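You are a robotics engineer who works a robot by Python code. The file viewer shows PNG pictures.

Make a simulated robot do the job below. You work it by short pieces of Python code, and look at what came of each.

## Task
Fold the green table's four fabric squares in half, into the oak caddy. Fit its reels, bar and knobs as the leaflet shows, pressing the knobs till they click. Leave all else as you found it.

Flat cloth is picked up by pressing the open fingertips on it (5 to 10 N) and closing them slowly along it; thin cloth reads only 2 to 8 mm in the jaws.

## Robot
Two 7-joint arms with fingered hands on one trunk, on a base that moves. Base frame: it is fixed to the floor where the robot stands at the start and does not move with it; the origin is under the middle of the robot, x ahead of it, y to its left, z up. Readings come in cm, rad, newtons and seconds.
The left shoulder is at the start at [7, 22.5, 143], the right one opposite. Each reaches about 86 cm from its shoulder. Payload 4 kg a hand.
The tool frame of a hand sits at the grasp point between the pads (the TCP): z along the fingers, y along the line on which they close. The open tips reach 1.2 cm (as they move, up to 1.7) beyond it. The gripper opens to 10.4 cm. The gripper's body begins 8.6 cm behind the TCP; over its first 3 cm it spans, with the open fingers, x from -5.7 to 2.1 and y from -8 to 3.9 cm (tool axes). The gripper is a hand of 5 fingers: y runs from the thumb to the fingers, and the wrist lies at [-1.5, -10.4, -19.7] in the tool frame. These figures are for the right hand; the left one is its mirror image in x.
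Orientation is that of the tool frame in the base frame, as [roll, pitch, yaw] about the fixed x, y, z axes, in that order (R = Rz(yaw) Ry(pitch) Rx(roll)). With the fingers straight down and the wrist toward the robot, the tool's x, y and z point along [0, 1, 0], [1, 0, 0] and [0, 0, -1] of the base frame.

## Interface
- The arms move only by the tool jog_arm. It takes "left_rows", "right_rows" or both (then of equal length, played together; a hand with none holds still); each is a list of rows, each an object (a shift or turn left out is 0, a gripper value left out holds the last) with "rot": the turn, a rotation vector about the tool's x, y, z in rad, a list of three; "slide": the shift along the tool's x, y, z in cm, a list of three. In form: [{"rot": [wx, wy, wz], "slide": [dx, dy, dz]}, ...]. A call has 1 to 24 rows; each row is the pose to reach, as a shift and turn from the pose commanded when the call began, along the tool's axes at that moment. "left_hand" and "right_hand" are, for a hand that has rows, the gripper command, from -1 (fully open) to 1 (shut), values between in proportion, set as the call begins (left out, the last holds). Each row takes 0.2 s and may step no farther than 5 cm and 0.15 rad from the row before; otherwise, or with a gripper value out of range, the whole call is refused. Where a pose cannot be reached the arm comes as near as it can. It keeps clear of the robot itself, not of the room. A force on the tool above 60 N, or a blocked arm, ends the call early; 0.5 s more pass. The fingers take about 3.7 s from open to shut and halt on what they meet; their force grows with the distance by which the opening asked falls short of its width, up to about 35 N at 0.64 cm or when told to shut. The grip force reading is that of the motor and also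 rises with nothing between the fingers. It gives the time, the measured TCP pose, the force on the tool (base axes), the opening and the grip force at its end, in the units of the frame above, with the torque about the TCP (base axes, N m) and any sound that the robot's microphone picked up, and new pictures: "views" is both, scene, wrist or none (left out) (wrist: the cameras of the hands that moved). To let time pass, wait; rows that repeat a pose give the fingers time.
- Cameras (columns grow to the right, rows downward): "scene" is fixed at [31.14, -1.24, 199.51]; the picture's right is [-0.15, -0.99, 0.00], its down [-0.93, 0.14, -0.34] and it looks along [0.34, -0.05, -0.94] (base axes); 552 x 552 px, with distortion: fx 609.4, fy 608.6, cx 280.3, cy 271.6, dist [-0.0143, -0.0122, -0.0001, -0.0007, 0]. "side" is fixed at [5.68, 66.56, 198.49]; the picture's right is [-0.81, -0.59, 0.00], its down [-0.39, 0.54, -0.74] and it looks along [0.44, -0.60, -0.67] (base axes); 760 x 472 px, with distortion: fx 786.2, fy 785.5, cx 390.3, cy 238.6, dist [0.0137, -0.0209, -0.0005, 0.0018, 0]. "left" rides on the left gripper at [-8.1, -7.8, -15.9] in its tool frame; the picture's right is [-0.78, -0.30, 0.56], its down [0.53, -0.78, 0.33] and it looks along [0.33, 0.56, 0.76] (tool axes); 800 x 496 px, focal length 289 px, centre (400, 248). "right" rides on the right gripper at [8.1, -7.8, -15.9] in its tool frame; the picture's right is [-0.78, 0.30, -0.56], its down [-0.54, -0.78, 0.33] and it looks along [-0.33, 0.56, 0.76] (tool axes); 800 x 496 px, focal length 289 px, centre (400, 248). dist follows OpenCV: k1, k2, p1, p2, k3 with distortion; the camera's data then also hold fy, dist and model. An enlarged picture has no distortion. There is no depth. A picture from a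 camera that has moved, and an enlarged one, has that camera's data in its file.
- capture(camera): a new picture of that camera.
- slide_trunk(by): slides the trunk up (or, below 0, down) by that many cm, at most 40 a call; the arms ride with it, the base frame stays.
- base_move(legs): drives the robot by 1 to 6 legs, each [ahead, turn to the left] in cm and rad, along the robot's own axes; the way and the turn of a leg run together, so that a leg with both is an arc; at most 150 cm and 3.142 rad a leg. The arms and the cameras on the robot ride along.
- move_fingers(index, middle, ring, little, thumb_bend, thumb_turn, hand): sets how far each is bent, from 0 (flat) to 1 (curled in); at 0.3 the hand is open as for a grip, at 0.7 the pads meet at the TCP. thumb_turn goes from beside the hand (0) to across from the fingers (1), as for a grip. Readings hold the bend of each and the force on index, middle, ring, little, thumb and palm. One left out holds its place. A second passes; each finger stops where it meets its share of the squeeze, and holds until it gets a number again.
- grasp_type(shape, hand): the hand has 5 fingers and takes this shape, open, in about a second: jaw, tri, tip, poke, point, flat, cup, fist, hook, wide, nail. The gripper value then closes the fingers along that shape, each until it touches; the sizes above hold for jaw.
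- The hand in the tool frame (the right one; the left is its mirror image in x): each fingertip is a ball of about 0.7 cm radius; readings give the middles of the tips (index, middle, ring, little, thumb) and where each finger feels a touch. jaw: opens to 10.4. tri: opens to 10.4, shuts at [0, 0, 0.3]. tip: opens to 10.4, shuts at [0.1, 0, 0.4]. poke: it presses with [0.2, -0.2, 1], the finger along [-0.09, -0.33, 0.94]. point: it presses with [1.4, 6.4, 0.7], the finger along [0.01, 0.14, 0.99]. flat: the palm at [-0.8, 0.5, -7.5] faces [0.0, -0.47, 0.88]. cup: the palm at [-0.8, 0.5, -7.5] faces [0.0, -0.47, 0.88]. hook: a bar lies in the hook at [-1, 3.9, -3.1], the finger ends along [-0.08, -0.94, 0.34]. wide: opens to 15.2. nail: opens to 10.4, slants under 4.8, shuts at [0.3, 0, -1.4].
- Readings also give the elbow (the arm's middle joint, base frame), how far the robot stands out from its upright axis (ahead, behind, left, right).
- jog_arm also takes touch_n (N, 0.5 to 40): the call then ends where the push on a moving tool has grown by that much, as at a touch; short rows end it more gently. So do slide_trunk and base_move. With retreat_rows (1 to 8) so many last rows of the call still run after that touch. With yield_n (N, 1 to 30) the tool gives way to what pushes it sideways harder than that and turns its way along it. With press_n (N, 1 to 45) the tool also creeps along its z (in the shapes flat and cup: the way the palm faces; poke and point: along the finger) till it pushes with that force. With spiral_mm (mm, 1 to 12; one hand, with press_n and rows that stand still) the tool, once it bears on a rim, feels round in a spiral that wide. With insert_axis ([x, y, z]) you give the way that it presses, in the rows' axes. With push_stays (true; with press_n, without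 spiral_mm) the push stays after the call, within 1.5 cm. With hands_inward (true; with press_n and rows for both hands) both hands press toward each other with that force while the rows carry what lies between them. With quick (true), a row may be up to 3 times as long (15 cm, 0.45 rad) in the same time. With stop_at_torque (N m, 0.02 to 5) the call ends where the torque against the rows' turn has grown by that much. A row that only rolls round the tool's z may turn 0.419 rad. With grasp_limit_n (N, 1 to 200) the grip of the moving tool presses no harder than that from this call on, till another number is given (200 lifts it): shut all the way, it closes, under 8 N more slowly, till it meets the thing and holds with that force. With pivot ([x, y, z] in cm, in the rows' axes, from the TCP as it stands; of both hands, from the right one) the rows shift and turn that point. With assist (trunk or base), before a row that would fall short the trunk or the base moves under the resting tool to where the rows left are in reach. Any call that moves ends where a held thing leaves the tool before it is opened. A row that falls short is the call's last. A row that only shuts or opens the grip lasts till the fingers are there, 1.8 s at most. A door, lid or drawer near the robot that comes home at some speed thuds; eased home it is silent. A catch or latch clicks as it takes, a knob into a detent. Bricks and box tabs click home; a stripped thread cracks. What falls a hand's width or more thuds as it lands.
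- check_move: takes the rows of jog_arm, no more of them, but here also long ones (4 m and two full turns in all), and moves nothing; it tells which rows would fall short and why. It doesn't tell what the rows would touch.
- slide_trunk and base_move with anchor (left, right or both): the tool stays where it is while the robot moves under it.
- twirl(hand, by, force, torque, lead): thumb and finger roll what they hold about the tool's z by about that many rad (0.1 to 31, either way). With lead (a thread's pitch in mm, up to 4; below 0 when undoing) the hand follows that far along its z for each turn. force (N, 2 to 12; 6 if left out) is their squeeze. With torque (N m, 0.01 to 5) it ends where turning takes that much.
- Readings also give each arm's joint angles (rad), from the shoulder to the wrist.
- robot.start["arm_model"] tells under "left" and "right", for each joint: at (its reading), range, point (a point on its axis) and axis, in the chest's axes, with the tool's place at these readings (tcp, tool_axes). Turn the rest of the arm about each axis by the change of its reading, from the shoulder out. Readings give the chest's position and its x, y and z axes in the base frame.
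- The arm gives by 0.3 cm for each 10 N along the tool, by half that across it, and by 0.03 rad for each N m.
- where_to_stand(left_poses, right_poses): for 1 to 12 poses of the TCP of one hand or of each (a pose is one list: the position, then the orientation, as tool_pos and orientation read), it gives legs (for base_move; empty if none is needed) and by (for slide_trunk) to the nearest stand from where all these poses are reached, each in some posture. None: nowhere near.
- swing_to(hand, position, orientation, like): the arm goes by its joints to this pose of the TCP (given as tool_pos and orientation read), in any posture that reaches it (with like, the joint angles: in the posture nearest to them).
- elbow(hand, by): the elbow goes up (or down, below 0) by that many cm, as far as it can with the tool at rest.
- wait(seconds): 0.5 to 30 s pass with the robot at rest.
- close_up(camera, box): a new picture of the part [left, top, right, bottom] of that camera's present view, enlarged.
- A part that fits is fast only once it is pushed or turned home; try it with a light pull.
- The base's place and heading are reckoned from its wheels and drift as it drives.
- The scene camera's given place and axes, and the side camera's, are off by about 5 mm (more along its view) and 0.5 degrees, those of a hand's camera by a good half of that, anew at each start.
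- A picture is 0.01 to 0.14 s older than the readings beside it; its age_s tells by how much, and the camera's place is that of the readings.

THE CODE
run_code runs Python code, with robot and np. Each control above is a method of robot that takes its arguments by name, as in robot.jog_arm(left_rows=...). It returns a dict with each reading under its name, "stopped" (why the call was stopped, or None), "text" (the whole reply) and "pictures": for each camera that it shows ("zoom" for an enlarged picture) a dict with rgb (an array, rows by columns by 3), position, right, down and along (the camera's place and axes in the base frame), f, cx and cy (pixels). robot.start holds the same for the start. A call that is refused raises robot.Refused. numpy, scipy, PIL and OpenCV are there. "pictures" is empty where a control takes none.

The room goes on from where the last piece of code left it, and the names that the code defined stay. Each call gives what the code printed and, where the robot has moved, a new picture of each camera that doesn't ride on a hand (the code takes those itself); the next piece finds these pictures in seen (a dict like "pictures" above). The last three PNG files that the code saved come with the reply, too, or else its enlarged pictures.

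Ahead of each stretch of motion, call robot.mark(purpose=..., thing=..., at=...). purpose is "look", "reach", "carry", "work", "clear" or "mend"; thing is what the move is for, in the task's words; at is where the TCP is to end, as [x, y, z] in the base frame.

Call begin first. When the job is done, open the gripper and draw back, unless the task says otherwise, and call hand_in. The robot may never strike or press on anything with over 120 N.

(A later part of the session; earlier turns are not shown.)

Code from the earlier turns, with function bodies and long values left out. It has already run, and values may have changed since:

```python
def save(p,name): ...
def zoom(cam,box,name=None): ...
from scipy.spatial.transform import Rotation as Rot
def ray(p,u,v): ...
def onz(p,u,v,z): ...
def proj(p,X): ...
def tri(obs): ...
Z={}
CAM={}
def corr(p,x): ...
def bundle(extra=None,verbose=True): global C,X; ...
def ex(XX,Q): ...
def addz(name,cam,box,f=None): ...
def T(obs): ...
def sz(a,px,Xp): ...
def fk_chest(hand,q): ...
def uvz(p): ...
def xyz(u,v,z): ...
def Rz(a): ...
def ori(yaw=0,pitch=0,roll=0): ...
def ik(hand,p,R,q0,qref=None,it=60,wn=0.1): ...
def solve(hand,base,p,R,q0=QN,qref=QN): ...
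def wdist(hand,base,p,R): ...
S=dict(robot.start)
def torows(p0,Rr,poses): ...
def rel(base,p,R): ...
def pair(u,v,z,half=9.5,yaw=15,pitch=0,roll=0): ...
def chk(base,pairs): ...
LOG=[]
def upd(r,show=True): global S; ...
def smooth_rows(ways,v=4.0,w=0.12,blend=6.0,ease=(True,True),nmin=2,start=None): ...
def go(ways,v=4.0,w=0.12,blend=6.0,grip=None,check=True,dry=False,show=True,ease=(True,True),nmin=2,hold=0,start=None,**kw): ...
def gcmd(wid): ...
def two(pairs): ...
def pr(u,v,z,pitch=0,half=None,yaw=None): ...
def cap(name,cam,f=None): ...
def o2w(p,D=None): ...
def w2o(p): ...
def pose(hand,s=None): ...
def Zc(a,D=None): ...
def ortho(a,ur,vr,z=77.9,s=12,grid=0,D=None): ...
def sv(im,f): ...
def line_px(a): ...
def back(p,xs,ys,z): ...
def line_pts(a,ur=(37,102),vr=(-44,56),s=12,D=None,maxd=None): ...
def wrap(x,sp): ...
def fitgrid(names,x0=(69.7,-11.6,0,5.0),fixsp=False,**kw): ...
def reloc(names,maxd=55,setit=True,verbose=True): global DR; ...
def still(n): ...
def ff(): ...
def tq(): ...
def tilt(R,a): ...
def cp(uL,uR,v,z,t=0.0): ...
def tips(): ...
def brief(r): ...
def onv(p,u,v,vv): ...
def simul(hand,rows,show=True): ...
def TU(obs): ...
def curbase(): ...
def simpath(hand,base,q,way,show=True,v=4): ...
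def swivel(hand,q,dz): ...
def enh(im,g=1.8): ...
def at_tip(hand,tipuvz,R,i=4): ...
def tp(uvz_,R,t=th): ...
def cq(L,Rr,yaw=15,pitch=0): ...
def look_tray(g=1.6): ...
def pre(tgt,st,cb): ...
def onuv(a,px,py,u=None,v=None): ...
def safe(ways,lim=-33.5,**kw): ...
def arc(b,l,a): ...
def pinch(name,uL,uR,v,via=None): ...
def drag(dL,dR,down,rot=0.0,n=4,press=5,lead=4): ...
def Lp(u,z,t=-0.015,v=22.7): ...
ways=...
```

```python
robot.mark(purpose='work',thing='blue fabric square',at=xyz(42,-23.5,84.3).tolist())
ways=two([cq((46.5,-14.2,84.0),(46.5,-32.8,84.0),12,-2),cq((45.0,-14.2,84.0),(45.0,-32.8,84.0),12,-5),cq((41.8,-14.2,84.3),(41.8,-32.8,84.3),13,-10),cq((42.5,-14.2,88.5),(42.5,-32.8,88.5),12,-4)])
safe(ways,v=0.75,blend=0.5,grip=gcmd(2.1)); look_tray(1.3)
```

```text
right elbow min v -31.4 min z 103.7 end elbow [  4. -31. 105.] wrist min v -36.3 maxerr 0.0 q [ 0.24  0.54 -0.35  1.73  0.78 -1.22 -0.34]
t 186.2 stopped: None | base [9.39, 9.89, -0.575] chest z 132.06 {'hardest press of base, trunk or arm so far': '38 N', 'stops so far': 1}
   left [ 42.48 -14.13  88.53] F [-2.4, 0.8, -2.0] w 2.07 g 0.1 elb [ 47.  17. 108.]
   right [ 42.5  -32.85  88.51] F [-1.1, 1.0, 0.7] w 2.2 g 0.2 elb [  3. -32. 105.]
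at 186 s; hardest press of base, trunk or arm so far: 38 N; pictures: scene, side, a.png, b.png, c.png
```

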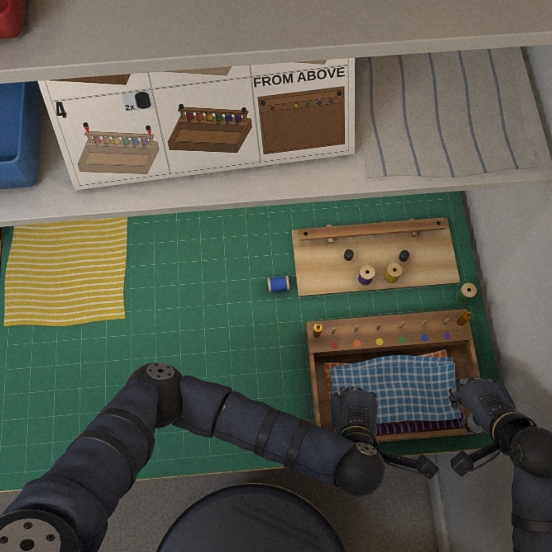

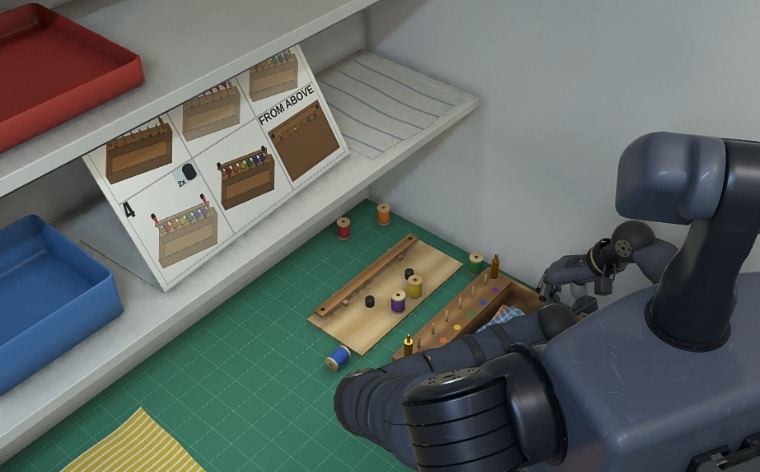

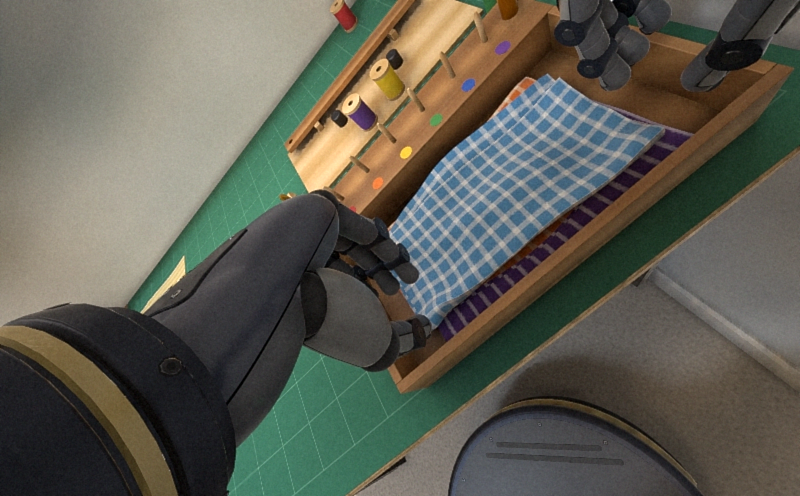

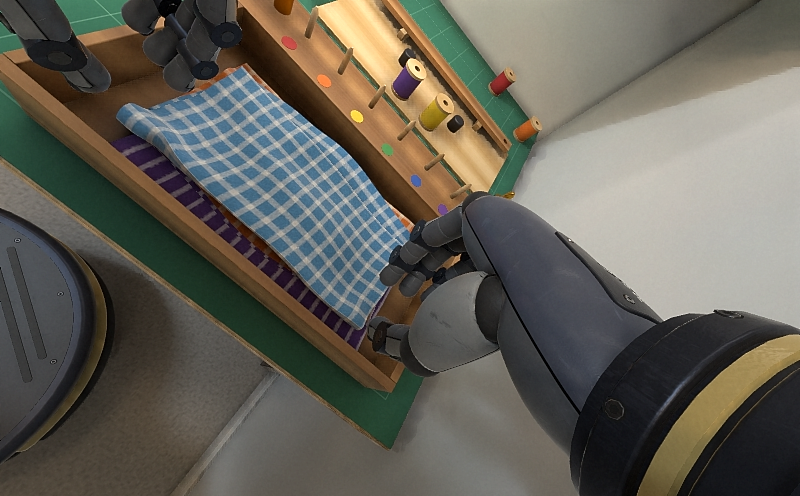

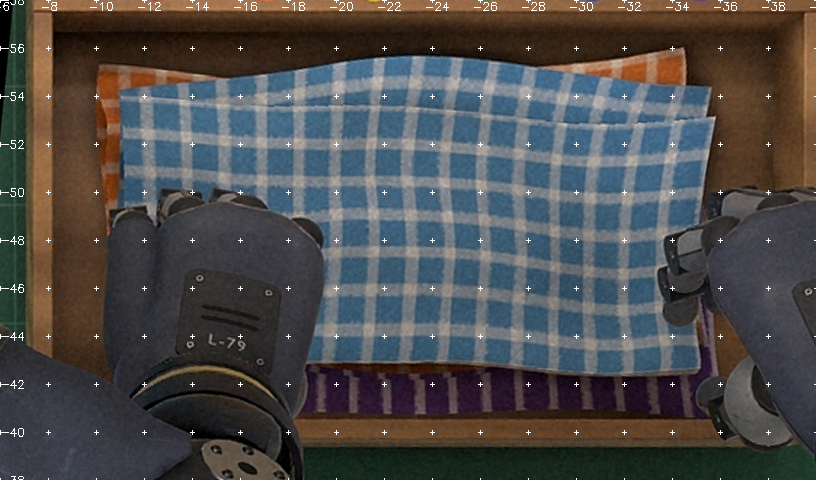

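```python
HALF,YAW=9.6,9
cb=curbase(); print(np.round(cb,1))
for legs,cz in[([[0,1.30],[12.6,-0.45]],127),([[0,1.38],[13.5,-0.55]],128)]:
    st=arc(arc(cb,*legs[0]),*legs[1]); st=(*st[:3],cz); s2=arc(st,-8,-0.85); print('stand',np.round(st,1),np.round(s2,1))
    for i,h in enumerate(('left','right')):
        t=pre(pr(71,41.8,90)[i],st,cb)
        q,_=simpath(h,cb,np.array(S[h+'_joint angles']),[pr(47,-21,95)[i],t]); print('   pre',uvz(t[0]).round(0))
        q,_=simpath(h,st,q,[pr(81,41.8,79)[i]]); 
        q,_=simpath(h,st,q,[pr(80.5,41.8,88)[i],pr(73,41,92)[i],pr(62,37,98)[i]])
        q,_=simpath(h,s2,q,[pr(52,-21,99)[i],pr(56,-23,94)[i],pr(47,-23,85)[i],pr(42,-23,85)[i]])
```

```text
[  9.2   9.6 -32.6 132.1]
stand [ 20.1  15.7  16.1 127. ] [ 12.4  16.8 -32.6 127. ]
l from [ 43. -14.  89.] elb minv 17.9 minz 109.0 end [ 56.  33. 121.] err 0.0 q4 1.56 1.92 q2min 0.15 q6 -1.83 q [ 1.12  0.71 -1.44  1.56  0.94 -0.8   0.48]
   pre [69. -6. 95.]
l from [71. 51. 90.] elb minv 56.0 minz 111.0 end [ 42.  56. 111.] err 0.0 q4 0.68 1.5 q2min 0.25 q6 -0.78 q [ 1.05  0.25 -1.44  0.68  1.29 -0.54 -0.07]
l from [81. 51. 79.] elb minv 57.0 minz 112.0 end [ 29.  71. 120.] err 0.0 q4 0.75 2.06 q2min 0.28 q6 -1.03 q [ 1.22  0.9  -1.46  2.06  0.86 -1.03  0.78]
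l from [62.  5. 98.] elb minv 16.1 minz 107.0 end [ 48.  16. 107.] err 0.0 q4 1.48 2.07 q2min -0.13 q6 -1.83 q [ 0.93 -0.13 -1.67  1.49  0.35 -1.79  1.96]
r from [ 43. -33.  89.] elb minv -31.6 minz 102.0 end [ 17. -17. 102.] err 0.0 q4 1.72 1.86 q2min -0.05 q6 -1.59 q [ 0.38 -0.05 -0.58  1.72 -0.27 -1.59  0.72]
   pre [ 54. -19.  95.]
r from [71. 32. 90.] elb minv 5.2 minz 97.0 end [50.  7. 99.] err 0.0 q4 1.13 1.68 q2min -0.04 q6 -1.55 q [ 0.53 -0.04 -0.52  1.13 -0.2  -1.12  0.76]
r from [81. 32. 79.] elb minv 3.8 minz 96.0 end [43.  4. 96.] err 0.0 q4 1.17 2.17 q2min -0.03 q6 -1.97 q [ 0.3  -0.02 -0.67  2.17 -0.34 -1.97  0.68]
r from [47. -8. 98.] elb minv -25.1 minz 96.0 end [  4. -23.  99.] err 0.0 q4 1.47 2.18 q2min 0.01 q6 -1.95 q [ 0.15  0.51 -0.03  1.7   0.87 -1.27 -0.58]
stand [ 20.7  16.5  15.  128. ] [ 13.   17.7 -33.7 128. ]
l from [ 43. -14.  89.] elb minv 17.9 minz 109.0 end [ 56.  34. 121.] err 0.0 q4 1.59 1.92 q2min 0.15 q6 -1.83 q [ 1.1   0.74 -1.46  1.59  0.9  -0.79  0.54]
   pre [68. -5. 94.]
l from [71. 51. 90.] elb minv 57.3 minz 112.0 end [ 43.  57. 112.] err 0.0 q4 0.74 1.54 q2min 0.28 q6 -0.77 q [ 1.04  0.28 -1.48  0.74  1.25 -0.51  0.02]
l from [81. 51. 79.] elb minv 58.3 minz 112.0 end [ 30.  72. 120.] err 0.0 q4 0.8 2.09 q2min 0.32 q6 -1.03 q [ 1.2   0.92 -1.48  2.09  0.81 -1.03  0.83]
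l from [61.  6. 98.] elb minv 16.2 minz 108.0 end [ 48.  16. 108.] err 0.0 q4 1.44 2.1 q2min -0.14 q6 -1.83 q [ 0.91 -0.14 -1.66  1.45  0.33 -1.77  1.96]
r from [ 43. -33.  89.] elb minv -31.6 minz 102.0 end [ 16. -17. 102.] err 0.0 q4 1.72 1.86 q2min -0.05 q6 -1.56 q [ 0.35 -0.05 -0.59  1.72 -0.28 -1.56  0.72]
   pre [ 54. -18.  94.]
r from [71. 32. 90.] elb minv 5.3 minz 98.0 end [ 49.   7. 100.] err 0.0 q4 1.11 1.68 q2min -0.04 q6 -1.52 q [ 0.51 -0.04 -0.52  1.11 -0.21 -1.09  0.76]
r from [81. 32. 79.] elb minv 3.6 minz 97.0 end [42.  4. 97.] err 0.0 q4 1.16 2.18 q2min -0.04 q6 -1.93 q [ 0.26 -0.01 -0.68  2.18 -0.35 -1.93  0.67]
r from [47. -7. 98.] elb minv -24.4 minz 97.0 end [  5. -22. 100.] err 0.0 q4 1.43 2.18 q2min 0.01 q6 -1.91 q [ 0.17  0.52 -0.06  1.65  0.89 -1.24 -0.61]
at 186 s; hardest press of base, trunk or arm so far: 38 N; pictures: none, as the robot has not moved
```

```python
import time
cap('s','scene','a.png'); cap('sd','side','b.png')
```

```text
at 186 s; hardest press of base, trunk or arm so far: 38 N; pictures: a.png, b.png
```

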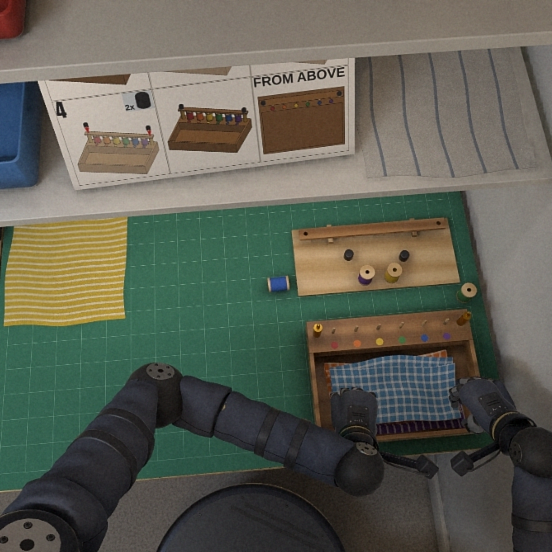

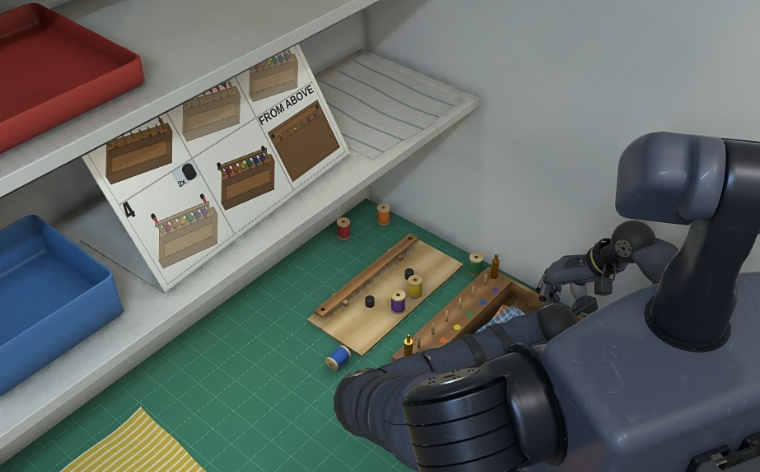

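```python
addz('lf','scene',[150,50,370,200],'a.png')
addz('lf2','side',[70,30,360,300],'b.png')
cb=curbase(); print(cb)
st=arc(arc(cb,0,1.30),12.6,-0.45); st=(st[0],st[1],st[2],127.0); print(st)
tg=pr(71,41.8,90)
pp=(pre(tg[0],st,cb),pre(tg[1],st,cb))
print([uvz(p[0]).round(1) for p in pp])
ways=two([pr(47,-21,95),pp])
rows=go(ways,dry=True)
o=simul('right',rows['right']); o=simul('left',rows['left'])
# sweep of hands and elbows during the base motion
for (l,a) in [(0,0.3),(0,0.65),(0,1.0),(0,1.3)]:
    b=arc(cb,l,a); print(np.round(b,1),[uvz(pre(p,cb,b)[0]).round(0) for p in pp])
b1=arc(cb,0,1.3)
for f in (0.33,0.66,1):
    b=arc(b1,12.6*f,-0.45*f); print(np.round(b,1),[uvz(pre(p,cb,b)[0]).round(0) for p in pp])
```

```text
(np.float64(9.198317823884375), np.float64(9.642348835592358), np.float64(-32.599276947417444), np.float64(132.06))
(np.float64(20.126445639431154), np.float64(15.698334796447568), np.float64(16.102135638702535), 127.0)
[array([68.7, -6.1, 95.1]), array([ 54.2, -18.8,  95.1])]
11 rows: every row is in reach
right elbow min v -31.5 min z 101.8 end elbow [ 17. -17. 102.] wrist min v -35.9 maxerr 0.0 q [ 0.38 -0.04 -0.59  1.72 -0.27 -1.59  0.72]
left elbow min v 17.9 min z 108.7 end elbow [ 56.  33. 121.] wrist min v -10.3 maxerr 0.0 q [ 1.12  0.71 -1.44  1.56  0.94 -0.8   0.48]
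[  9.2   9.6 -15.4 132.1] [array([71., 12., 95.]), array([61., -4., 95.])]
[  9.2   9.6   4.6 132.1] [array([66., 34., 95.]), array([62., 15., 95.])]
[  9.2   9.6  24.7 132.1] [array([55., 52., 95.]), array([58., 33., 95.])]
[  9.2   9.6  41.9 132.1] [array([40., 64., 95.]), array([49., 47., 95.])]
[ 12.5  12.2  33.4 132.1] [array([51., 61., 95.]), array([57., 43., 95.])]
[ 16.1  14.2  24.9 132.1] [array([61., 57., 95.]), array([64., 38., 95.])]
[ 20.1  15.7  16.1 132.1] [array([71., 51., 95.]), array([71., 32., 95.])]
at 186 s; hardest press of base, trunk or arm so far: 38 N; pictures: scene, side, a.png, b.png
```

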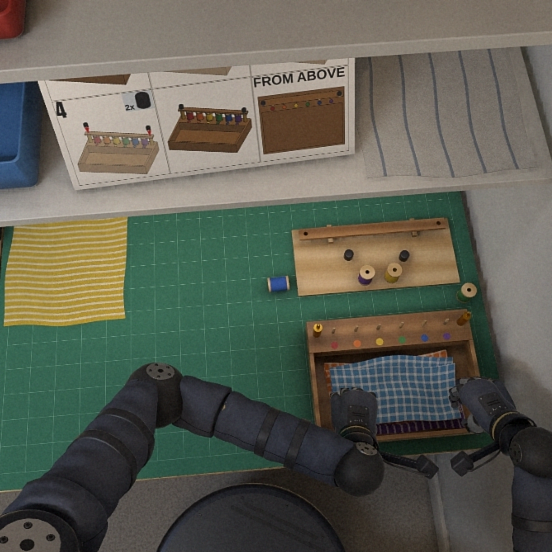

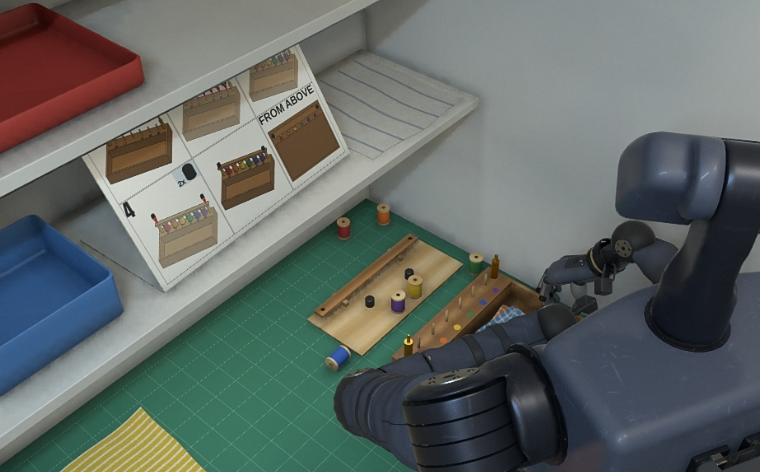

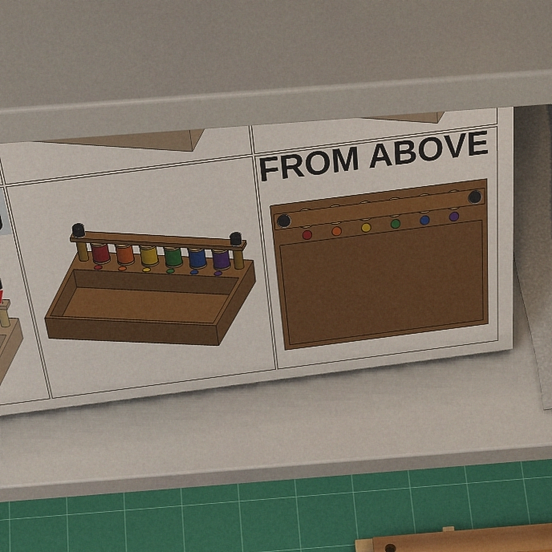

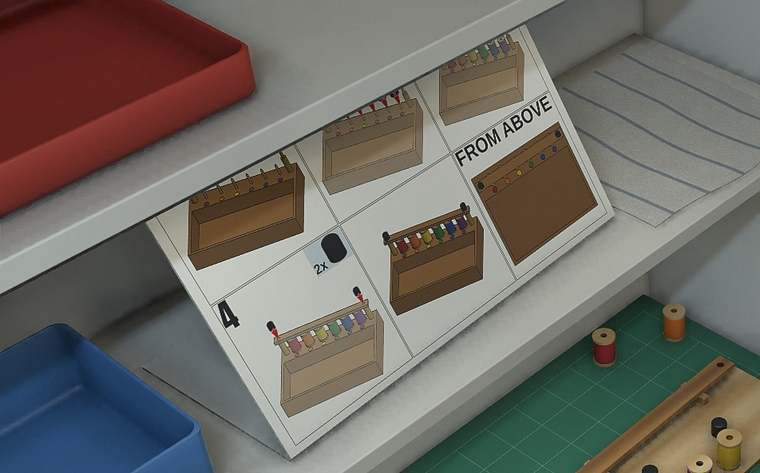

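```python
for i,r in enumerate(LOG):
    try:
        l=uvz(r['left_tool_pos']).round(1); rr=uvz(r['right_tool_pos']).round(1)
        print(i,r.get('time_s'),l,rr,r['left_gripper_width'],r['right_gripper_width'],r['left_wrist_force'][2],r['right_wrist_force'][2],np.round(r['left_orientation'],2), (r.get('stopped') or '')[:40])
    except Exception as e: print(i,e)
```

```text
0 3.1 [ 37.8  25.3 100.1] [ 43.5   7.7 100. ] 4.88 4.91 -1.2 0.1 [-3.14  0.    1.61] 
1 9.3 [ 52.7  20.5 100. ] [ 52.3   2.2 100. ] 4.88 4.91 -0.5 0.6 [-3.14  0.    1.27] 
2 11.2 [52.7 20.6 89.2] [52.3  2.2 89.1] 4.88 4.91 0.2 0.0 [-3.14  0.    1.27] 
3 12.7 [51.9 21.4 79.5] [51.8  3.  79.5] 4.88 4.91 0.8 0.7 [-3.14  0.    1.29] 
4 13.7 [51.9 21.4 79.3] [51.9  3.1 79.2] 4.88 5.02 7.5 9.5 [ 3.13 -0.    1.29] 
5 15.0 [51.9 21.4 79.2] [51.9  3.1 79.2] 4.99 5.04 6.4 8.3 [-3.14  0.    1.29] 
6 17.6 [51.8 21.4 79.3] [52.1  3.1 79. ] 1.61 0.66 -0.9 -0.1 [-3.14  0.    1.29] stopped in row 11 (right hand): the held
7 27.4 [52.2 21.2 81.2] [51.1  2.8 81.3] 8.98 9.31 -1.7 0.4 [3.12 0.   1.29] 
8 29.1 [52.2 21.2 79.2] [51.   2.9 79.1] 8.91 8.65 8.1 7.7 [3.12 0.   1.29] 
9 30.6 [52.1 21.1 79.2] [51.1  2.9 79.2] 3.54 6.2 2.0 2.7 [3.13 0.   1.29] stopped in row 5 (right hand): the held 
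10 34.4 [52.2 21.2 79.3] [51.   2.9 79.3] 0.42 6.2 5.8 1.5 [3.11 0.   1.28] 
11 39.1 [52.2 21.2 79.3] [51.   2.9 79.3] 0.4 4.55 5.9 0.9 [3.11 0.   1.28] 
12 42.0 [52.2 21.2 79.3] [51.   2.9 79.2] 0.4 0.0 5.8 2.4 [3.11 0.   1.28] 
13 44.5 [52.2 12.8 96.8] [52.1 -5.6 97. ] 0.35 0.0 -0.7 -1.3 [-3.14  0.    1.29] 
14 46.5 [52.2 12.8 96.8] [52.1 -5.6 96.9] 0.35 0.0 1.0 -0.3 [-3.14  0.    1.29] 
15 49.6 [ 43.6 -13.5  96. ] [ 43.3 -31.8  96. ] 0.35 0.0 -0.3 1.9 [3.14 0.   1.29] 
16 53.1 [ 52.5 -13.3  83. ] [ 52.4 -31.7  83. ] 0.35 0.0 1.6 2.1 [ 3.06 -0.    1.29] 
17 56.0 [ 50.5 -13.3  86. ] [ 50.4 -31.7  86.1] 3.7 3.45 -0.6 0.5 [3.08 0.   1.29] 
18 57.5 [ 50.3 -13.9  81. ] [ 49.2 -31.7  81.1] 3.7 3.45 1.6 1.1 [ 3.03 -0.    1.28] 
19 60.0 [ 46.4 -14.8  80.6] [ 47.9 -32.   80.6] 3.65 3.45 7.3 5.5 [3.03 0.   1.28] 
20 61.8 [ 47.6 -14.3  83.1] [ 46.  -32.1  83. ] 3.45 3.63 0.1 -0.3 [ 3.03 -0.    1.28] 
21 63.7 [ 51.4 -13.7  80.4] [ 50.7 -32.1  80.4] 2.57 2.6 2.2 1.4 [ 3.11 -0.    1.29] 
22 66.6 [ 51.3 -13.8  80.5] [ 50.8 -32.   80.6] 0.0 0.0 4.3 3.3 [3.1  0.   1.29] 
23 68.3 [ 50.5 -13.6  84.1] [ 49.7 -32.2  84.1] 0.0 0.0 -1.8 -1.3 [ 3.12 -0.    1.29] 
24 71.5 [ 52.2 -14.8  84. ] [ 49.7 -32.2  84.1] 3.37 0.0 0.0 -1.2 [2.85 0.   1.28] 
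25 74.0 [ 50.7 -15.   80.4] [ 49.7 -32.2  84.1] 3.56 0.0 4.6 -1.0 [-3.08  0.01  1.29] 
26 76.3 [ 50.7 -14.9  80.3] [ 49.6 -32.2  84.1] 0.0 0.0 4.4 -0.9 [-3.13  0.    1.29] 
27 78.8 [ 44.5 -14.6  88.8] [ 44.4 -32.2  90. ] 0.0 0.0 -0.1 0.8 [-3.14  0.    1.24] 
28 82.1 [ 46.8 -14.9  82.6] [ 48.8 -32.4  82.8] 0.0 0.0 1.1 1.5 [-3.14 -0.    1.24] 
29 83.7 [ 48.7 -14.4  82.5] [ 51.4 -32.8  82.5] 0.0 0.0 -1.5 0.6 [3.14 0.   1.24] 
30 84.7 [ 48.6 -14.6  81.9] [ 51.2 -32.7  82.4] 0.0 0.0 0.3 0.3 [-3.05  0.    1.23] 
31 88.1 [ 52.2 -14.5  86.5] [ 53.1 -32.6  86.5] 2.84 2.75 -0.5 -0.3 [-3.09 -0.    1.23] 
32 91.2 [68.  16.  87.9] [56.9  1.3 88. ] 7.44 7.68 -0.1 -0.2 [3.14 0.   0.65] 
33 93.5 [53.2 49.  88. ] [52.7 30.6 88. ] 7.44 7.68 -0.6 -0.3 [3.14 0.   1.27] 
34 94.9 [52.6 50.5 79.6] [51.9 32.2 79.6] 7.44 7.68 1.3 0.0 [3.13 0.   1.28] 
35 96.2 [52.7 50.6 79.2] [52.  32.2 79.1] 7.33 7.61 7.6 7.9 [3.13 0.   1.28] 
36 100.9 [52.5 50.6 79.2] [51.9 32.2 79.2] 1.63 1.56 2.6 4.4 [ 3.14 -0.    1.29] stopped in row 10 (right hand): the held
37 102.7 [52.7 50.6 79.3] [51.8 32.2 79.1] 0.75 0.0 3.8 4.0 [ 3.13 -0.    1.29] 
38 105.1 [51.1 46.8 97.8] [51.  28.3 97.9] 0.0 0.0 -1.3 -1.4 [-3.13  0.    1.28] 
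39 107.4 [65.  15.6 97.8] [54.3  0.7 97.9] 0.0 0.0 0.0 -0.1 [-3.13  0.    0.67] 
40 110.0 [65.  15.6 97.8] [54.3  0.6 97.9] 0.0 0.0 0.9 0.3 [-3.13  0.    0.67] 
41 114.5 [ 48.2 -12.4  97.9] [ 48.3 -30.5  98.1] 0.0 0.0 -0.6 0.5 [3.14 0.   1.29] 
42 115.4 [ 47.9 -12.6  98. ] [ 48.1 -30.8  98.2] 0.0 0.0 -1.6 0.4 [3.14 0.   1.29] stopped (right hand): the arm was blocke
43 117.4 [ 47.9 -12.9  97.9] [ 48.  -31.2  98.2] 0.0 0.0 0.9 0.5 [3.14 0.   1.29] 
44 121.8 [ 50.7 -13.6  83.8] [ 51.8 -32.5  83.8] 0.0 0.0 -0.3 2.0 [3.14 0.   1.29] 
45 125.1 [ 55.  -13.7  87.9] [ 55.  -32.5  88. ] 2.22 2.09 -1.2 -0.5 [ 3.  -0.   1.3] 
46 127.3 [64.8  3.1 93. ] [ 57.6 -15.4  93. ] 6.4 6.51 -0.6 0.2 [-3.14  0.    1.02] 
47 129.2 [72.4 22.1 92.9] [72.1  2.3 92.9] 6.4 6.51 -1.4 -0.3 [-3.14  0.    1.37] 
48 131.2 [82.2 22.2 79.7] [81.7  2.4 79.6] 6.4 6.53 0.8 0.0 [3.13 0.   1.37] 
49 132.5 [82.2 22.2 79.2] [81.7  2.4 79.2] 6.47 6.49 8.6 7.3 [3.13 0.   1.37] 
50 135.6 [82.3 22.1 79.2] [81.8  2.6 79.2] 1.98 2.55 3.9 2.3 [3.13 0.   1.37] stopped in row 3 (right hand): the held 
51 140.2 [82.3 22.3 81. ] [82.2  2.4 80.9] 9.2 9.13 -1.8 0.4 [-3.11  0.    1.38] 
52 142.8 [80.8 22.2 79.4] [79.2  2.4 79.4] 9.0 8.84 4.9 3.2 [-3.11  0.    1.38] 
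53 145.5 [81.1 22.3 79.2] [80.1  2.5 79.2] 8.84 8.82 6.5 1.1 [3.14 0.   1.37] 
54 151.7 [81.3 22.4 79.3] [80.3  2.6 79.3] 2.31 0.44 5.2 4.9 [3.14 0.   1.38] 
55 155.4 [79.9 22.4 79.2] [79.9  2.6 79.2] 7.37 3.7 4.3 3.2 [ 3.14 -0.    1.38] 
56 157.3 [80.7 22.  81.5] [81.2  3.3 81.7] 6.91 5.39 -1.2 0.3 [3.14 0.   1.3 ] 
57 160.3 [80.7 21.9 79.7] [81.1  3.3 79.7] 3.3 2.64 1.5 1.7 [ 3.13 -0.    1.31] 
58 163.4 [80.7 21.9 79.7] [81.1  3.3 79.8] 0.0 0.0 2.8 3.8 [ 3.13 -0.    1.31] 
59 166.0 [80.  22.1 79.4] [81.1  3.3 79.8] 4.33 0.0 1.1 4.0 [ 3.13 -0.    1.31] 
60 168.5 [81.  22.1 79.4] [81.1  3.3 79.8] 0.0 0.0 -1.0 3.6 [ 3.13 -0.    1.31] 
61 171.4 [61.9 21.  98.5] [61.7  2.3 98.5] 0.0 0.0 -0.9 0.9 [3.14 0.   1.3 ] 
62 174.8 [52.4 -4.4 98.5] [ 41.8 -19.7  98.5] 0.0 0.0 -0.2 0.5 [3.14 0.   0.7 ] 
63 175.8 [52.5 -4.3 98.5] [ 41.9 -19.7  98.5] 0.0 0.0 -0.8 0.2 [3.14 0.   0.7 ] 
64 178.4 [ 56.1 -14.7  96.5] [ 56.  -33.3  96.6] 0.0 0.0 -0.6 -0.1 [-3.14  0.    1.3 ] 
65 182.9 [ 47.  -14.5  84.5] [ 47.  -33.2  84.4] 0.0 0.0 1.8 1.1 [-3.14  0.    1.31] 
66 186.2 [ 42.6 -14.4  88.5] [ 42.4 -33.1  88.5] 2.07 2.2 -2.0 0.7 [-3.07  0.    1.29]
at 186 s; hardest press of base, trunk or arm so far: 38 N; pictures: none, as the robot has not moved
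```

```python
robot.mark(purpose='reach',thing='yellow fabric square',at=xyz(71,41.8,90).tolist())
safe(ways,grip=gcmd(7.5))
r=upd(robot.base_move(legs=[[0,1.30],[12.6,-0.45]]))
r=upd(robot.slide_trunk(by=127-S['chest position'][2]))
cap('t1','left','a.png'); cap('t2','right','b.png')
reloc(['t1','t2'])
print(curbase(),[uvz(pose(h)[0]).round(1) for h in('left','right')])
```

```text
right elbow min v -31.5 min z 101.8 end elbow [ 17. -17. 102.] wrist min v -35.9 maxerr 0.0 q [ 0.38 -0.04 -0.59  1.72 -0.27 -1.59  0.72]
t 188.9 stopped: None | base [9.39, 9.9, -0.575] chest z 132.07 {'hardest press of base, trunk or arm so far': '38 N', 'stops so far': 1}
   left [68.68 -6.1  95.14] F [-1.8, 1.3, -1.1] w 7.61 g 0.1 elb [ 56.  32. 121.]
   right [ 54.19 -18.68  95.07] F [-0.9, 0.8, 0.2] w 7.5 g 0.0 elb [ 18. -23. 104.]
t 194.2 stopped: None | base [20.44, 15.82, 0.298] chest z 132.07 {'hardest press of base, trunk or arm so far': '38 N', 'stops so far': 1}
   left [69.83 52.88 95.03] F [-1.9, 0.0, -1.0] w 7.61 g 0.1 elb [ 32.  68. 121.]
   right [70.25 33.68 95.  ] F [-1.4, -0.8, 1.4] w 7.5 g 0.0 elb [ 50.   3. 104.]
t 195.5 stopped: None | base [20.45, 15.82, 0.298] chest z 126.99 {'hardest press of base, trunk or arm so far': '38 N', 'stops so far': 1}
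   left [69.76 52.82 90.1 ] F [-1.4, 0.7, -1.0] w 7.61 g 0.0 elb [ 33.  68. 116.]
   right [70.13 33.64 90.07] F [-0.6, 0.2, 0.1] w 7.5 g 0.1 elb [50.  3. 99.]
reloc ['t1', 't2'] 3914 4386 D [-0.3    0.043  0.006] inl 0.82 change at caddy [-0.14 -0.  ]
(np.float64(19.697985250172206), np.float64(15.931685994081564), np.float64(17.49421794058881), np.float64(126.99)) [array([69.7, 52.8, 90.1]), array([70.1, 33.6, 90.1])]
at 195 s; hardest press of base, trunk or arm so far: 38 N; pictures: scene, side, a.png, b.png
```

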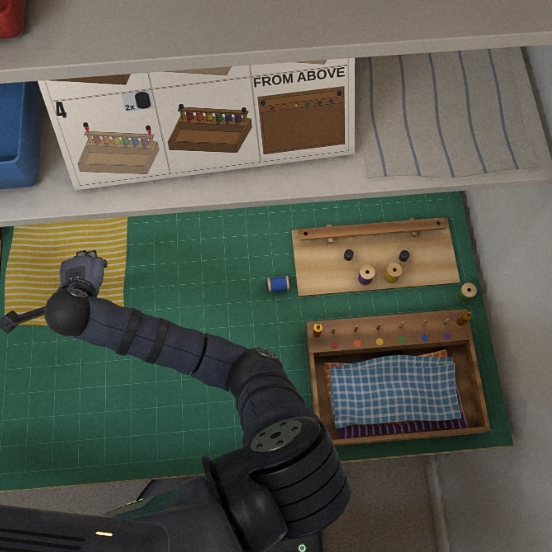

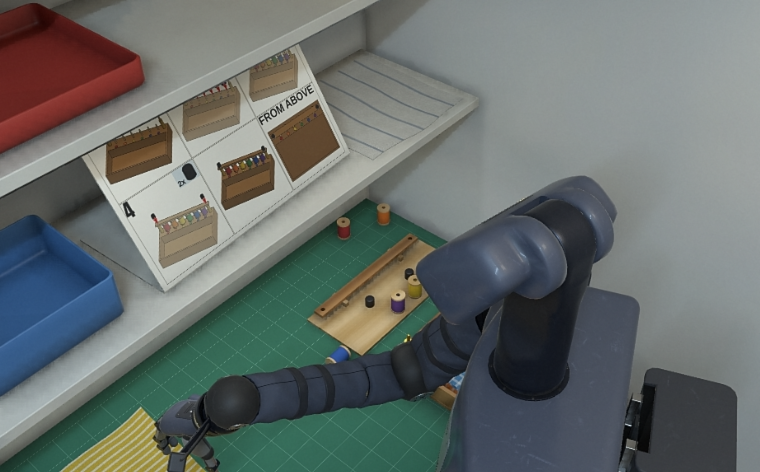

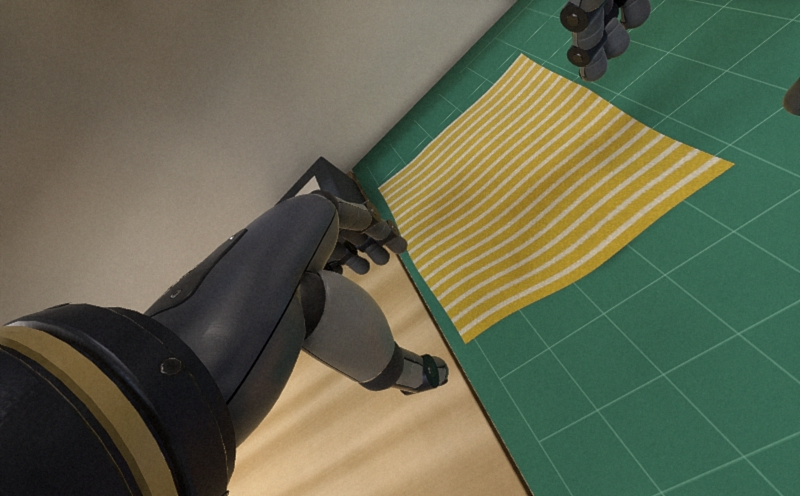

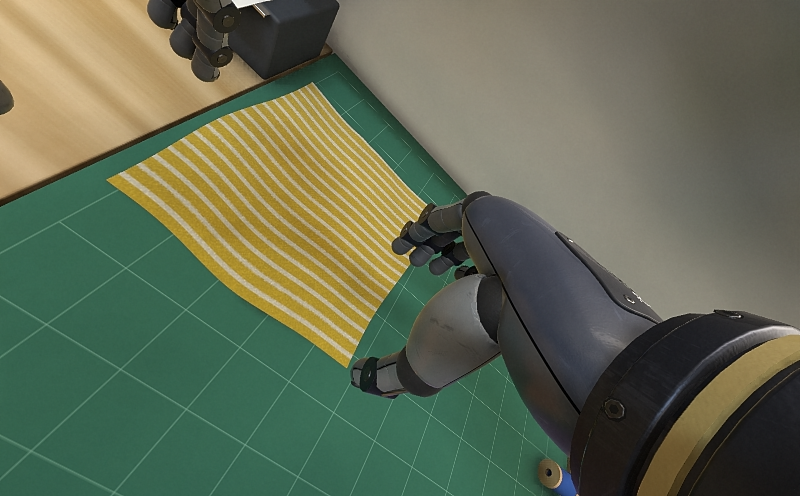

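```python
a=ortho('t1',(64,98),(25,59),78.0,20,2); b=ortho('t2',(64,98),(25,59),78.0,20,2)
sv(np.concatenate([a,b],1),'a.png')
print(TU([('t1',735,163),('t2',346,367)]),TU([('t1',465,343),('t2',107,180)]),TU([('t1',378,187),('t2',313,82)]),uvz(onz(Zc('t1'),522,54,78)).round(1))
```

```text
(array([68. , 29.9, 78.7]), [0.02, 0.02]) (array([68.7, 54.6, 77.4]), [0.01, 0.01]) (array([93.7, 53.7, 78.1]), [0.06, 0.06]) [93.2 28.9 78. ]
at 195 s; hardest press of base, trunk or arm so far: 38 N; pictures: a.png
```

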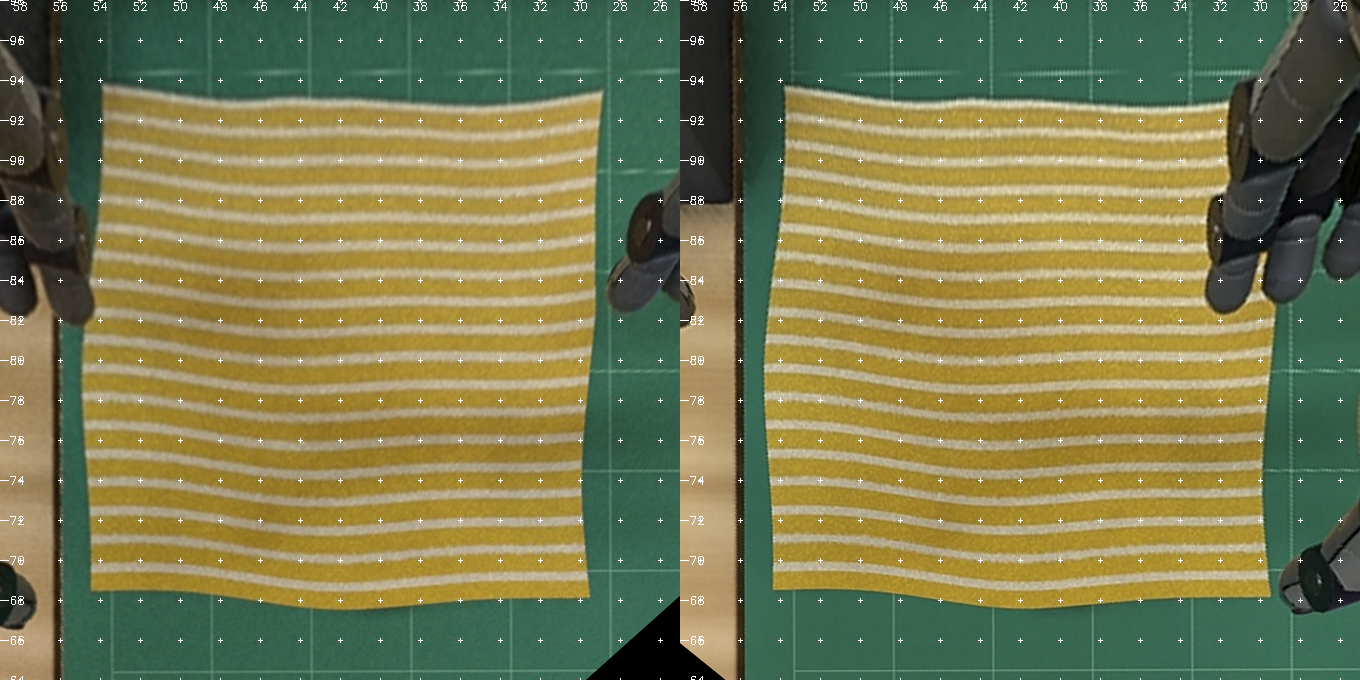

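```python
print([(k,CAM[k]) for k in Z])
import os,glob
print(sorted(glob.glob('*.png')))
for i in [4,5,6,8,9,10,35,36,37,49,50,52,53,54,55,57,58,59,60]:
    r=LOG[i]
    for h in('left','right'):
        t=np.array(r[h+'_fingertips']); 
        R=Rot.from_euler('xyz',r[h+'_orientation']).as_matrix(); p=np.array(r[h+'_tool_pos'])
        print(i,h[0],'y',t[[0,1,2,4],1].tolist(),'z',t[[0,1,2,4],2].tolist(),'ff',r[h+'_finger forces'],'tilt',np.round(-np.arcsin(R[2,1]),3),'w',r[h+'_gripper_width'])
```

```text
[('sc1', 'scene'), ('sc2', 'scene'), ('sd1', 'side'), ('r1', 'right'), ('l1', 'left'), ('sd2', 'side'), ('sc3', 'scene'), ('sc4', 'scene'), ('sc5', 'scene'), ('sd3', 'side'), ('sc6', 'scene'), ('r2', 'right'), ('l2', 'left'), ('sd4', 'side'), ('sc7', 'scene'), ('r3', 'right'), ('sd5', 'side'), ('sc8', 'scene'), ('sd6', 'side'), ('sd7', 'side'), ('r4', 'right'), ('sc9', 'scene'), ('l3', 'left'), ('sd8', 'side'), ('l4', 'left'), ('sd9', 'side'), ('sd10', 'side'), ('sc10', 'scene'), ('r5', 'right'), ('l5', 'left'), ('r6', 'right'), ('r7', 'right'), ('l6', 'left'), ('r8', 'right'), ('l8', 'left'), ('r9', 'right'), ('l9', 'left'), ('t', 'scene'), ('t1', 'left'), ('t2', 'right'), ('t3', 'left'), ('t4', 'right'), ('t5', 'right'), ('s', 'scene'), ('sd', 'side'), ('lf', 'scene'), ('lf2', 'side')]
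['a.png', 'b.png', 'c.png', 'left.png', 'right.png']
4 l y [3.16, 3.16, 3.12, -3.29] z [0.49, 0.4, -0.02, 0.21] ff [0.0, 0.0, 0.0, 0.0, 0.9, 0.1] tilt -0.016 w 4.88
4 r y [3.27, 3.21, 3.26, -3.38] z [0.4, 0.32, 0.06, 0.32] ff [0.0, 0.0, 0.0, 0.1, 0.1, 0.1] tilt -0.021 w 5.02
5 l y [3.16, 3.16, 3.12, -3.29] z [0.49, 0.4, -0.02, 0.21] ff [0.0, 0.0, 0.1, 0.0, 0.1, 0.0] tilt 0.002 w 4.99
5 r y [3.27, 3.21, 3.26, -3.34] z [0.4, 0.32, 0.06, 0.23] ff [0.0, 0.1, 0.0, 0.0, 0.0, 0.0] tilt 0.004 w 5.04
6 l y [2.67, 2.11, -0.01, -0.62] z [0.41, 0.35, 0.09, 0.26] ff [0.0, 0.0, 0.0, 0.0, 0.0, 0.0] tilt 0.006 w 1.61
6 r y [0.08, 0.64, 0.45, 0.41] z [0.18, 0.11, 0.0, -0.46] ff [0.0, 0.0, 0.1, 0.1, 0.0, 0.0] tilt 0.002 w 0.66
8 l y [5.17, 5.25, 5.22, -5.29] z [0.43, 0.49, -0.02, 0.28] ff [0.0, 0.0, 0.1, 0.1, 0.1, 0.0] tilt -0.02 w 8.91
8 r y [4.5, 4.89, 4.59, -5.13] z [0.56, 0.45, 0.02, 0.25] ff [0.0, 0.0, 0.0, 0.0, 0.3, 0.1] tilt -0.013 w 8.65
9 l y [2.09, 2.65, 2.4, -1.58] z [0.34, 0.33, 0.01, 0.13] ff [0.1, 0.0, 0.0, 0.0, 0.1, 0.0] tilt -0.011 w 3.54
9 r y [3.69, 3.7, 3.68, -4.2] z [0.35, 0.39, -0.03, 0.3] ff [0.0, 0.0, 0.0, 0.1, 0.1, 0.1] tilt -0.007 w 6.2
10 l y [0.98, 0.87, 0.37, -0.15] z [0.51, 0.24, 0.02, -0.02] ff [0.0, 0.1, 0.0, 0.0, 0.0, 0.1] tilt -0.028 w 0.42
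10 r y [3.69, 3.68, 3.68, -3.85] z [0.35, 0.27, -0.03, 0.24] ff [0.0, 0.0, 0.0, 0.1, 0.0, 0.1] tilt -0.021 w 6.2
35 l y [4.46, 4.37, 4.49, -4.51] z [0.36, 0.24, 0.01, 0.36] ff [0.0, 0.1, 0.1, 0.0, 0.0, 0.0] tilt -0.011 w 7.33
35 r y [4.54, 4.48, 4.46, -4.62] z [0.38, 0.38, 0.06, 0.28] ff [0.1, 0.0, 0.0, 0.0, 0.0, 0.1] tilt -0.006 w 7.61
36 l y [0.87, 1.28, 0.95, -1.61] z [0.3, 0.31, -0.07, 0.23] ff [0.1, 0.0, 0.0, 0.0, 1.2, 0.0] tilt -0.006 w 1.63
36 r y [0.72, 0.65, 0.26, -2.32] z [0.41, 0.43, 0.04, 0.3] ff [0.0, 0.0, 0.1, 0.0, 0.0, 0.0] tilt -0.007 w 1.56
37 l y [0.69, 0.59, 0.14, -0.89] z [0.26, 0.29, 0.03, 0.09] ff [0.0, 0.1, 0.0, 0.0, 0.0, 0.0] tilt -0.014 w 0.75
37 r y [-0.13, -0.06, 0.03, -1.46] z [0.3, 0.3, -0.01, 0.22] ff [0.0, 0.0, 0.0, 0.0, 0.0, 0.0] tilt -0.007 w 0.0
49 l y [3.9, 4.04, 3.96, -4.12] z [0.33, 0.39, 0.01, 0.28] ff [0.1, 0.1, 0.0, 0.1, 0.0, 0.0] tilt -0.011 w 6.47
49 r y [3.89, 3.91, 4.03, -4.1] z [0.37, 0.47, 0.03, 0.28] ff [0.1, 0.0, 0.1, 0.0, 0.0, 0.1] tilt -0.009 w 6.49
50 l y [-0.12, 2.16, 0.89, -1.9] z [0.2, 0.34, 0.15, 0.27] ff [0.0, 0.0, 0.0, 0.1, 0.0, 0.1] tilt -0.013 w 1.98
50 r y [1.17, 1.3, 0.71, -3.2] z [0.39, 0.42, 0.01, 0.34] ff [0.0, 0.1, 0.1, 0.2, 0.0, 0.0] tilt -0.007 w 2.55
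52 l y [5.19, 5.45, 5.25, -5.33] z [0.35, 0.44, -0.01, 0.4] ff [0.0, 0.0, 0.0, 0.1, 0.0, 0.0] tilt 0.035 w 9.0
52 r y [5.23, 5.25, 5.31, -5.22] z [0.39, 0.4, 0.08, 0.24] ff [0.0, 0.1, 0.0, 0.1, 0.0, 0.0] tilt 0.035 w 8.84
53 l y [5.19, 4.99, 5.25, -5.33] z [0.35, 0.44, -0.01, 0.4] ff [0.1, 0.0, 0.1, 0.0, 0.0, 0.0] tilt -0.007 w 8.84
53 r y [5.23, 5.22, 5.31, -5.22] z [0.39, 0.38, 0.08, 0.24] ff [0.0, 0.0, 0.0, 0.0, 0.0, 0.0] tilt -0.0 w 8.82
54 l y [1.3, 2.76, 1.82, -0.46] z [0.33, 0.34, 0.04, -0.1] ff [0.0, 0.0, 0.0, 0.0, 0.0, 0.0] tilt -0.004 w 2.31
54 r y [0.76, 0.55, 0.13, -0.77] z [0.22, 0.57, 0.04, 0.17] ff [0.0, 0.1, 0.0, 0.0, 0.0, 0.0] tilt -0.006 w 0.44
55 l y [4.65, 4.29, 4.1, -4.68] z [0.39, 0.24, 0.03, 0.23] ff [0.1, 0.0, 0.0, 0.1, 0.1, 0.1] tilt -0.002 w 7.37
55 r y [2.38, 2.94, 2.18, -2.27] z [0.39, 0.43, -0.02, 0.34] ff [0.0, 0.0, 0.0, 0.0, 0.1, 0.0] tilt -0.007 w 3.7
57 l y [2.31, 2.27, 2.18, -2.48] z [0.44, 0.33, 0.04, 0.35] ff [0.0, 0.1, 0.0, 0.0, 0.0, 0.0] tilt -0.013 w 3.3
57 r y [2.04, 1.98, 2.16, -2.1] z [0.38, 0.38, -0.02, 0.33] ff [0.0, 0.0, 0.1, 0.0, 0.1, 0.0] tilt -0.014 w 2.64
58 l y [0.39, 0.2, -0.1, -0.13] z [0.56, 0.37, -0.02, 0.32] ff [0.1, 0.0, 0.0, 0.1, 0.0, 0.1] tilt -0.013 w 0.0
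58 r y [0.4, 0.33, -0.1, -1.01] z [0.41, 0.6, 0.04, 0.33] ff [0.1, 0.0, 0.0, 0.0, 0.0, 0.0] tilt -0.016 w 0.0
59 l y [2.99, 2.97, 3.17, -3.15] z [0.38, 0.33, 0.07, 0.27] ff [0.0, 0.0, 0.0, 0.0, 0.0, 0.0] tilt -0.013 w 4.33
59 r y [0.4, 0.33, -0.1, -1.01] z [0.41, 0.6, 0.04, 0.33] ff [0.0, 0.1, 0.0, 0.0, 0.0, 0.0] tilt -0.016 w 0.0
60 l y [0.33, 0.18, 0.03, -0.95] z [0.4, 0.32, -0.02, 0.36] ff [0.0, 0.0, 0.0, 0.0, 0.0, 0.0] tilt -0.011 w 0.0
60 r y [0.4, 0.33, -0.1, -1.01] z [0.41, 0.6, 0.04, 0.33] ff [0.1, 0.0, 0.1, 0.0, 0.0, 0.0] tilt -0.016 w 0.0
at 195 s; hardest press of base, trunk or arm so far: 38 N; pictures: none, as the robot has not moved
```

```python
uL,uR,vY=81.0,80.5,42.1
robot.mark(purpose='reach',thing='yellow fabric square',at=xyz(uL,vY,79.4).tolist())
go(two([cp(uL-0.5,uR-0.5,vY,83.5,0.03),cp(uL,uR,vY,79.75,0.04)]),v=3,blend=3)
robot.mark(purpose='work',thing='yellow fabric square',at=xyz(uL-2.4,vY,79.4).tolist())
drag(-2.4,-2.4,0.33,0,n=4,press=5,lead=3); tips()
def look_y(g=1.0):
    cap('t3','left'); cap('t4','right')
    sv(enh(Z['t3']['rgb'],g),'a.png'); sv(enh(Z['t4']['rgb'],g),'b.png')
    a=ortho('t3',(64,98),(25,59),78.0,20,2); b=ortho('t4',(64,98),(25,59),78.0,20,2)
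    sv(np.concatenate([a,b],1),'c.png')
look_y()
```

```text
t 197.6 stopped: None | base [20.44, 15.82, 0.298] chest z 126.99 {'hardest press of base, trunk or arm so far': '38 N', 'stops so far': 1}
   left [80.94 51.68 79.64] F [-3.2, 0.8, 0.5] w 7.61 g 0.1 elb [ 44.  54. 111.]
   right [80.5  32.57 79.62] F [-1.1, -0.4, 1.2] w 7.5 g 0.1 elb [ 53.   4. 101.]
t 199.5 stopped: None | base [20.45, 15.82, 0.298] chest z 126.99 {'hardest press of base, trunk or arm so far': '38 N', 'stops so far': 1}
   left [78.82 51.67 79.39] F [2.3, 0.4, 2.2] w 7.66 g 0.0 elb [ 41.  57. 111.]
   right [78.34 32.48 79.3 ] F [2.7, -0.9, 6.0] w 7.63 g 0.2 elb [ 51.   4. 100.]
   left bend [0.41, 0.41, 0.42, 0.42, 0.4, 0.99] y [4.42, 4.57, 4.52, 4.5, -4.57] z [0.42, 0.42, 0.09, -1.29, 0.25] ff [0.1, 0.1, 0.0, 0.0, 0.0, 0.0] Fm [-2.99, 1.5, -0.54]
   right bend [0.41, 0.4, 0.41, 0.44, 0.41, 0.99] y [4.48, 4.7, 4.51, 4.32, -4.56] z [0.35, 0.38, 0.02, -1.17, 0.27] ff [0.0, 0.0, 0.0, 0.1, 0.0, 0.1] Fm [-2.49, -0.56, 3.71]
at 200 s; hardest press of base, trunk or arm so far: 38 N; pictures: scene, side, a.png, b.png, c.png
```

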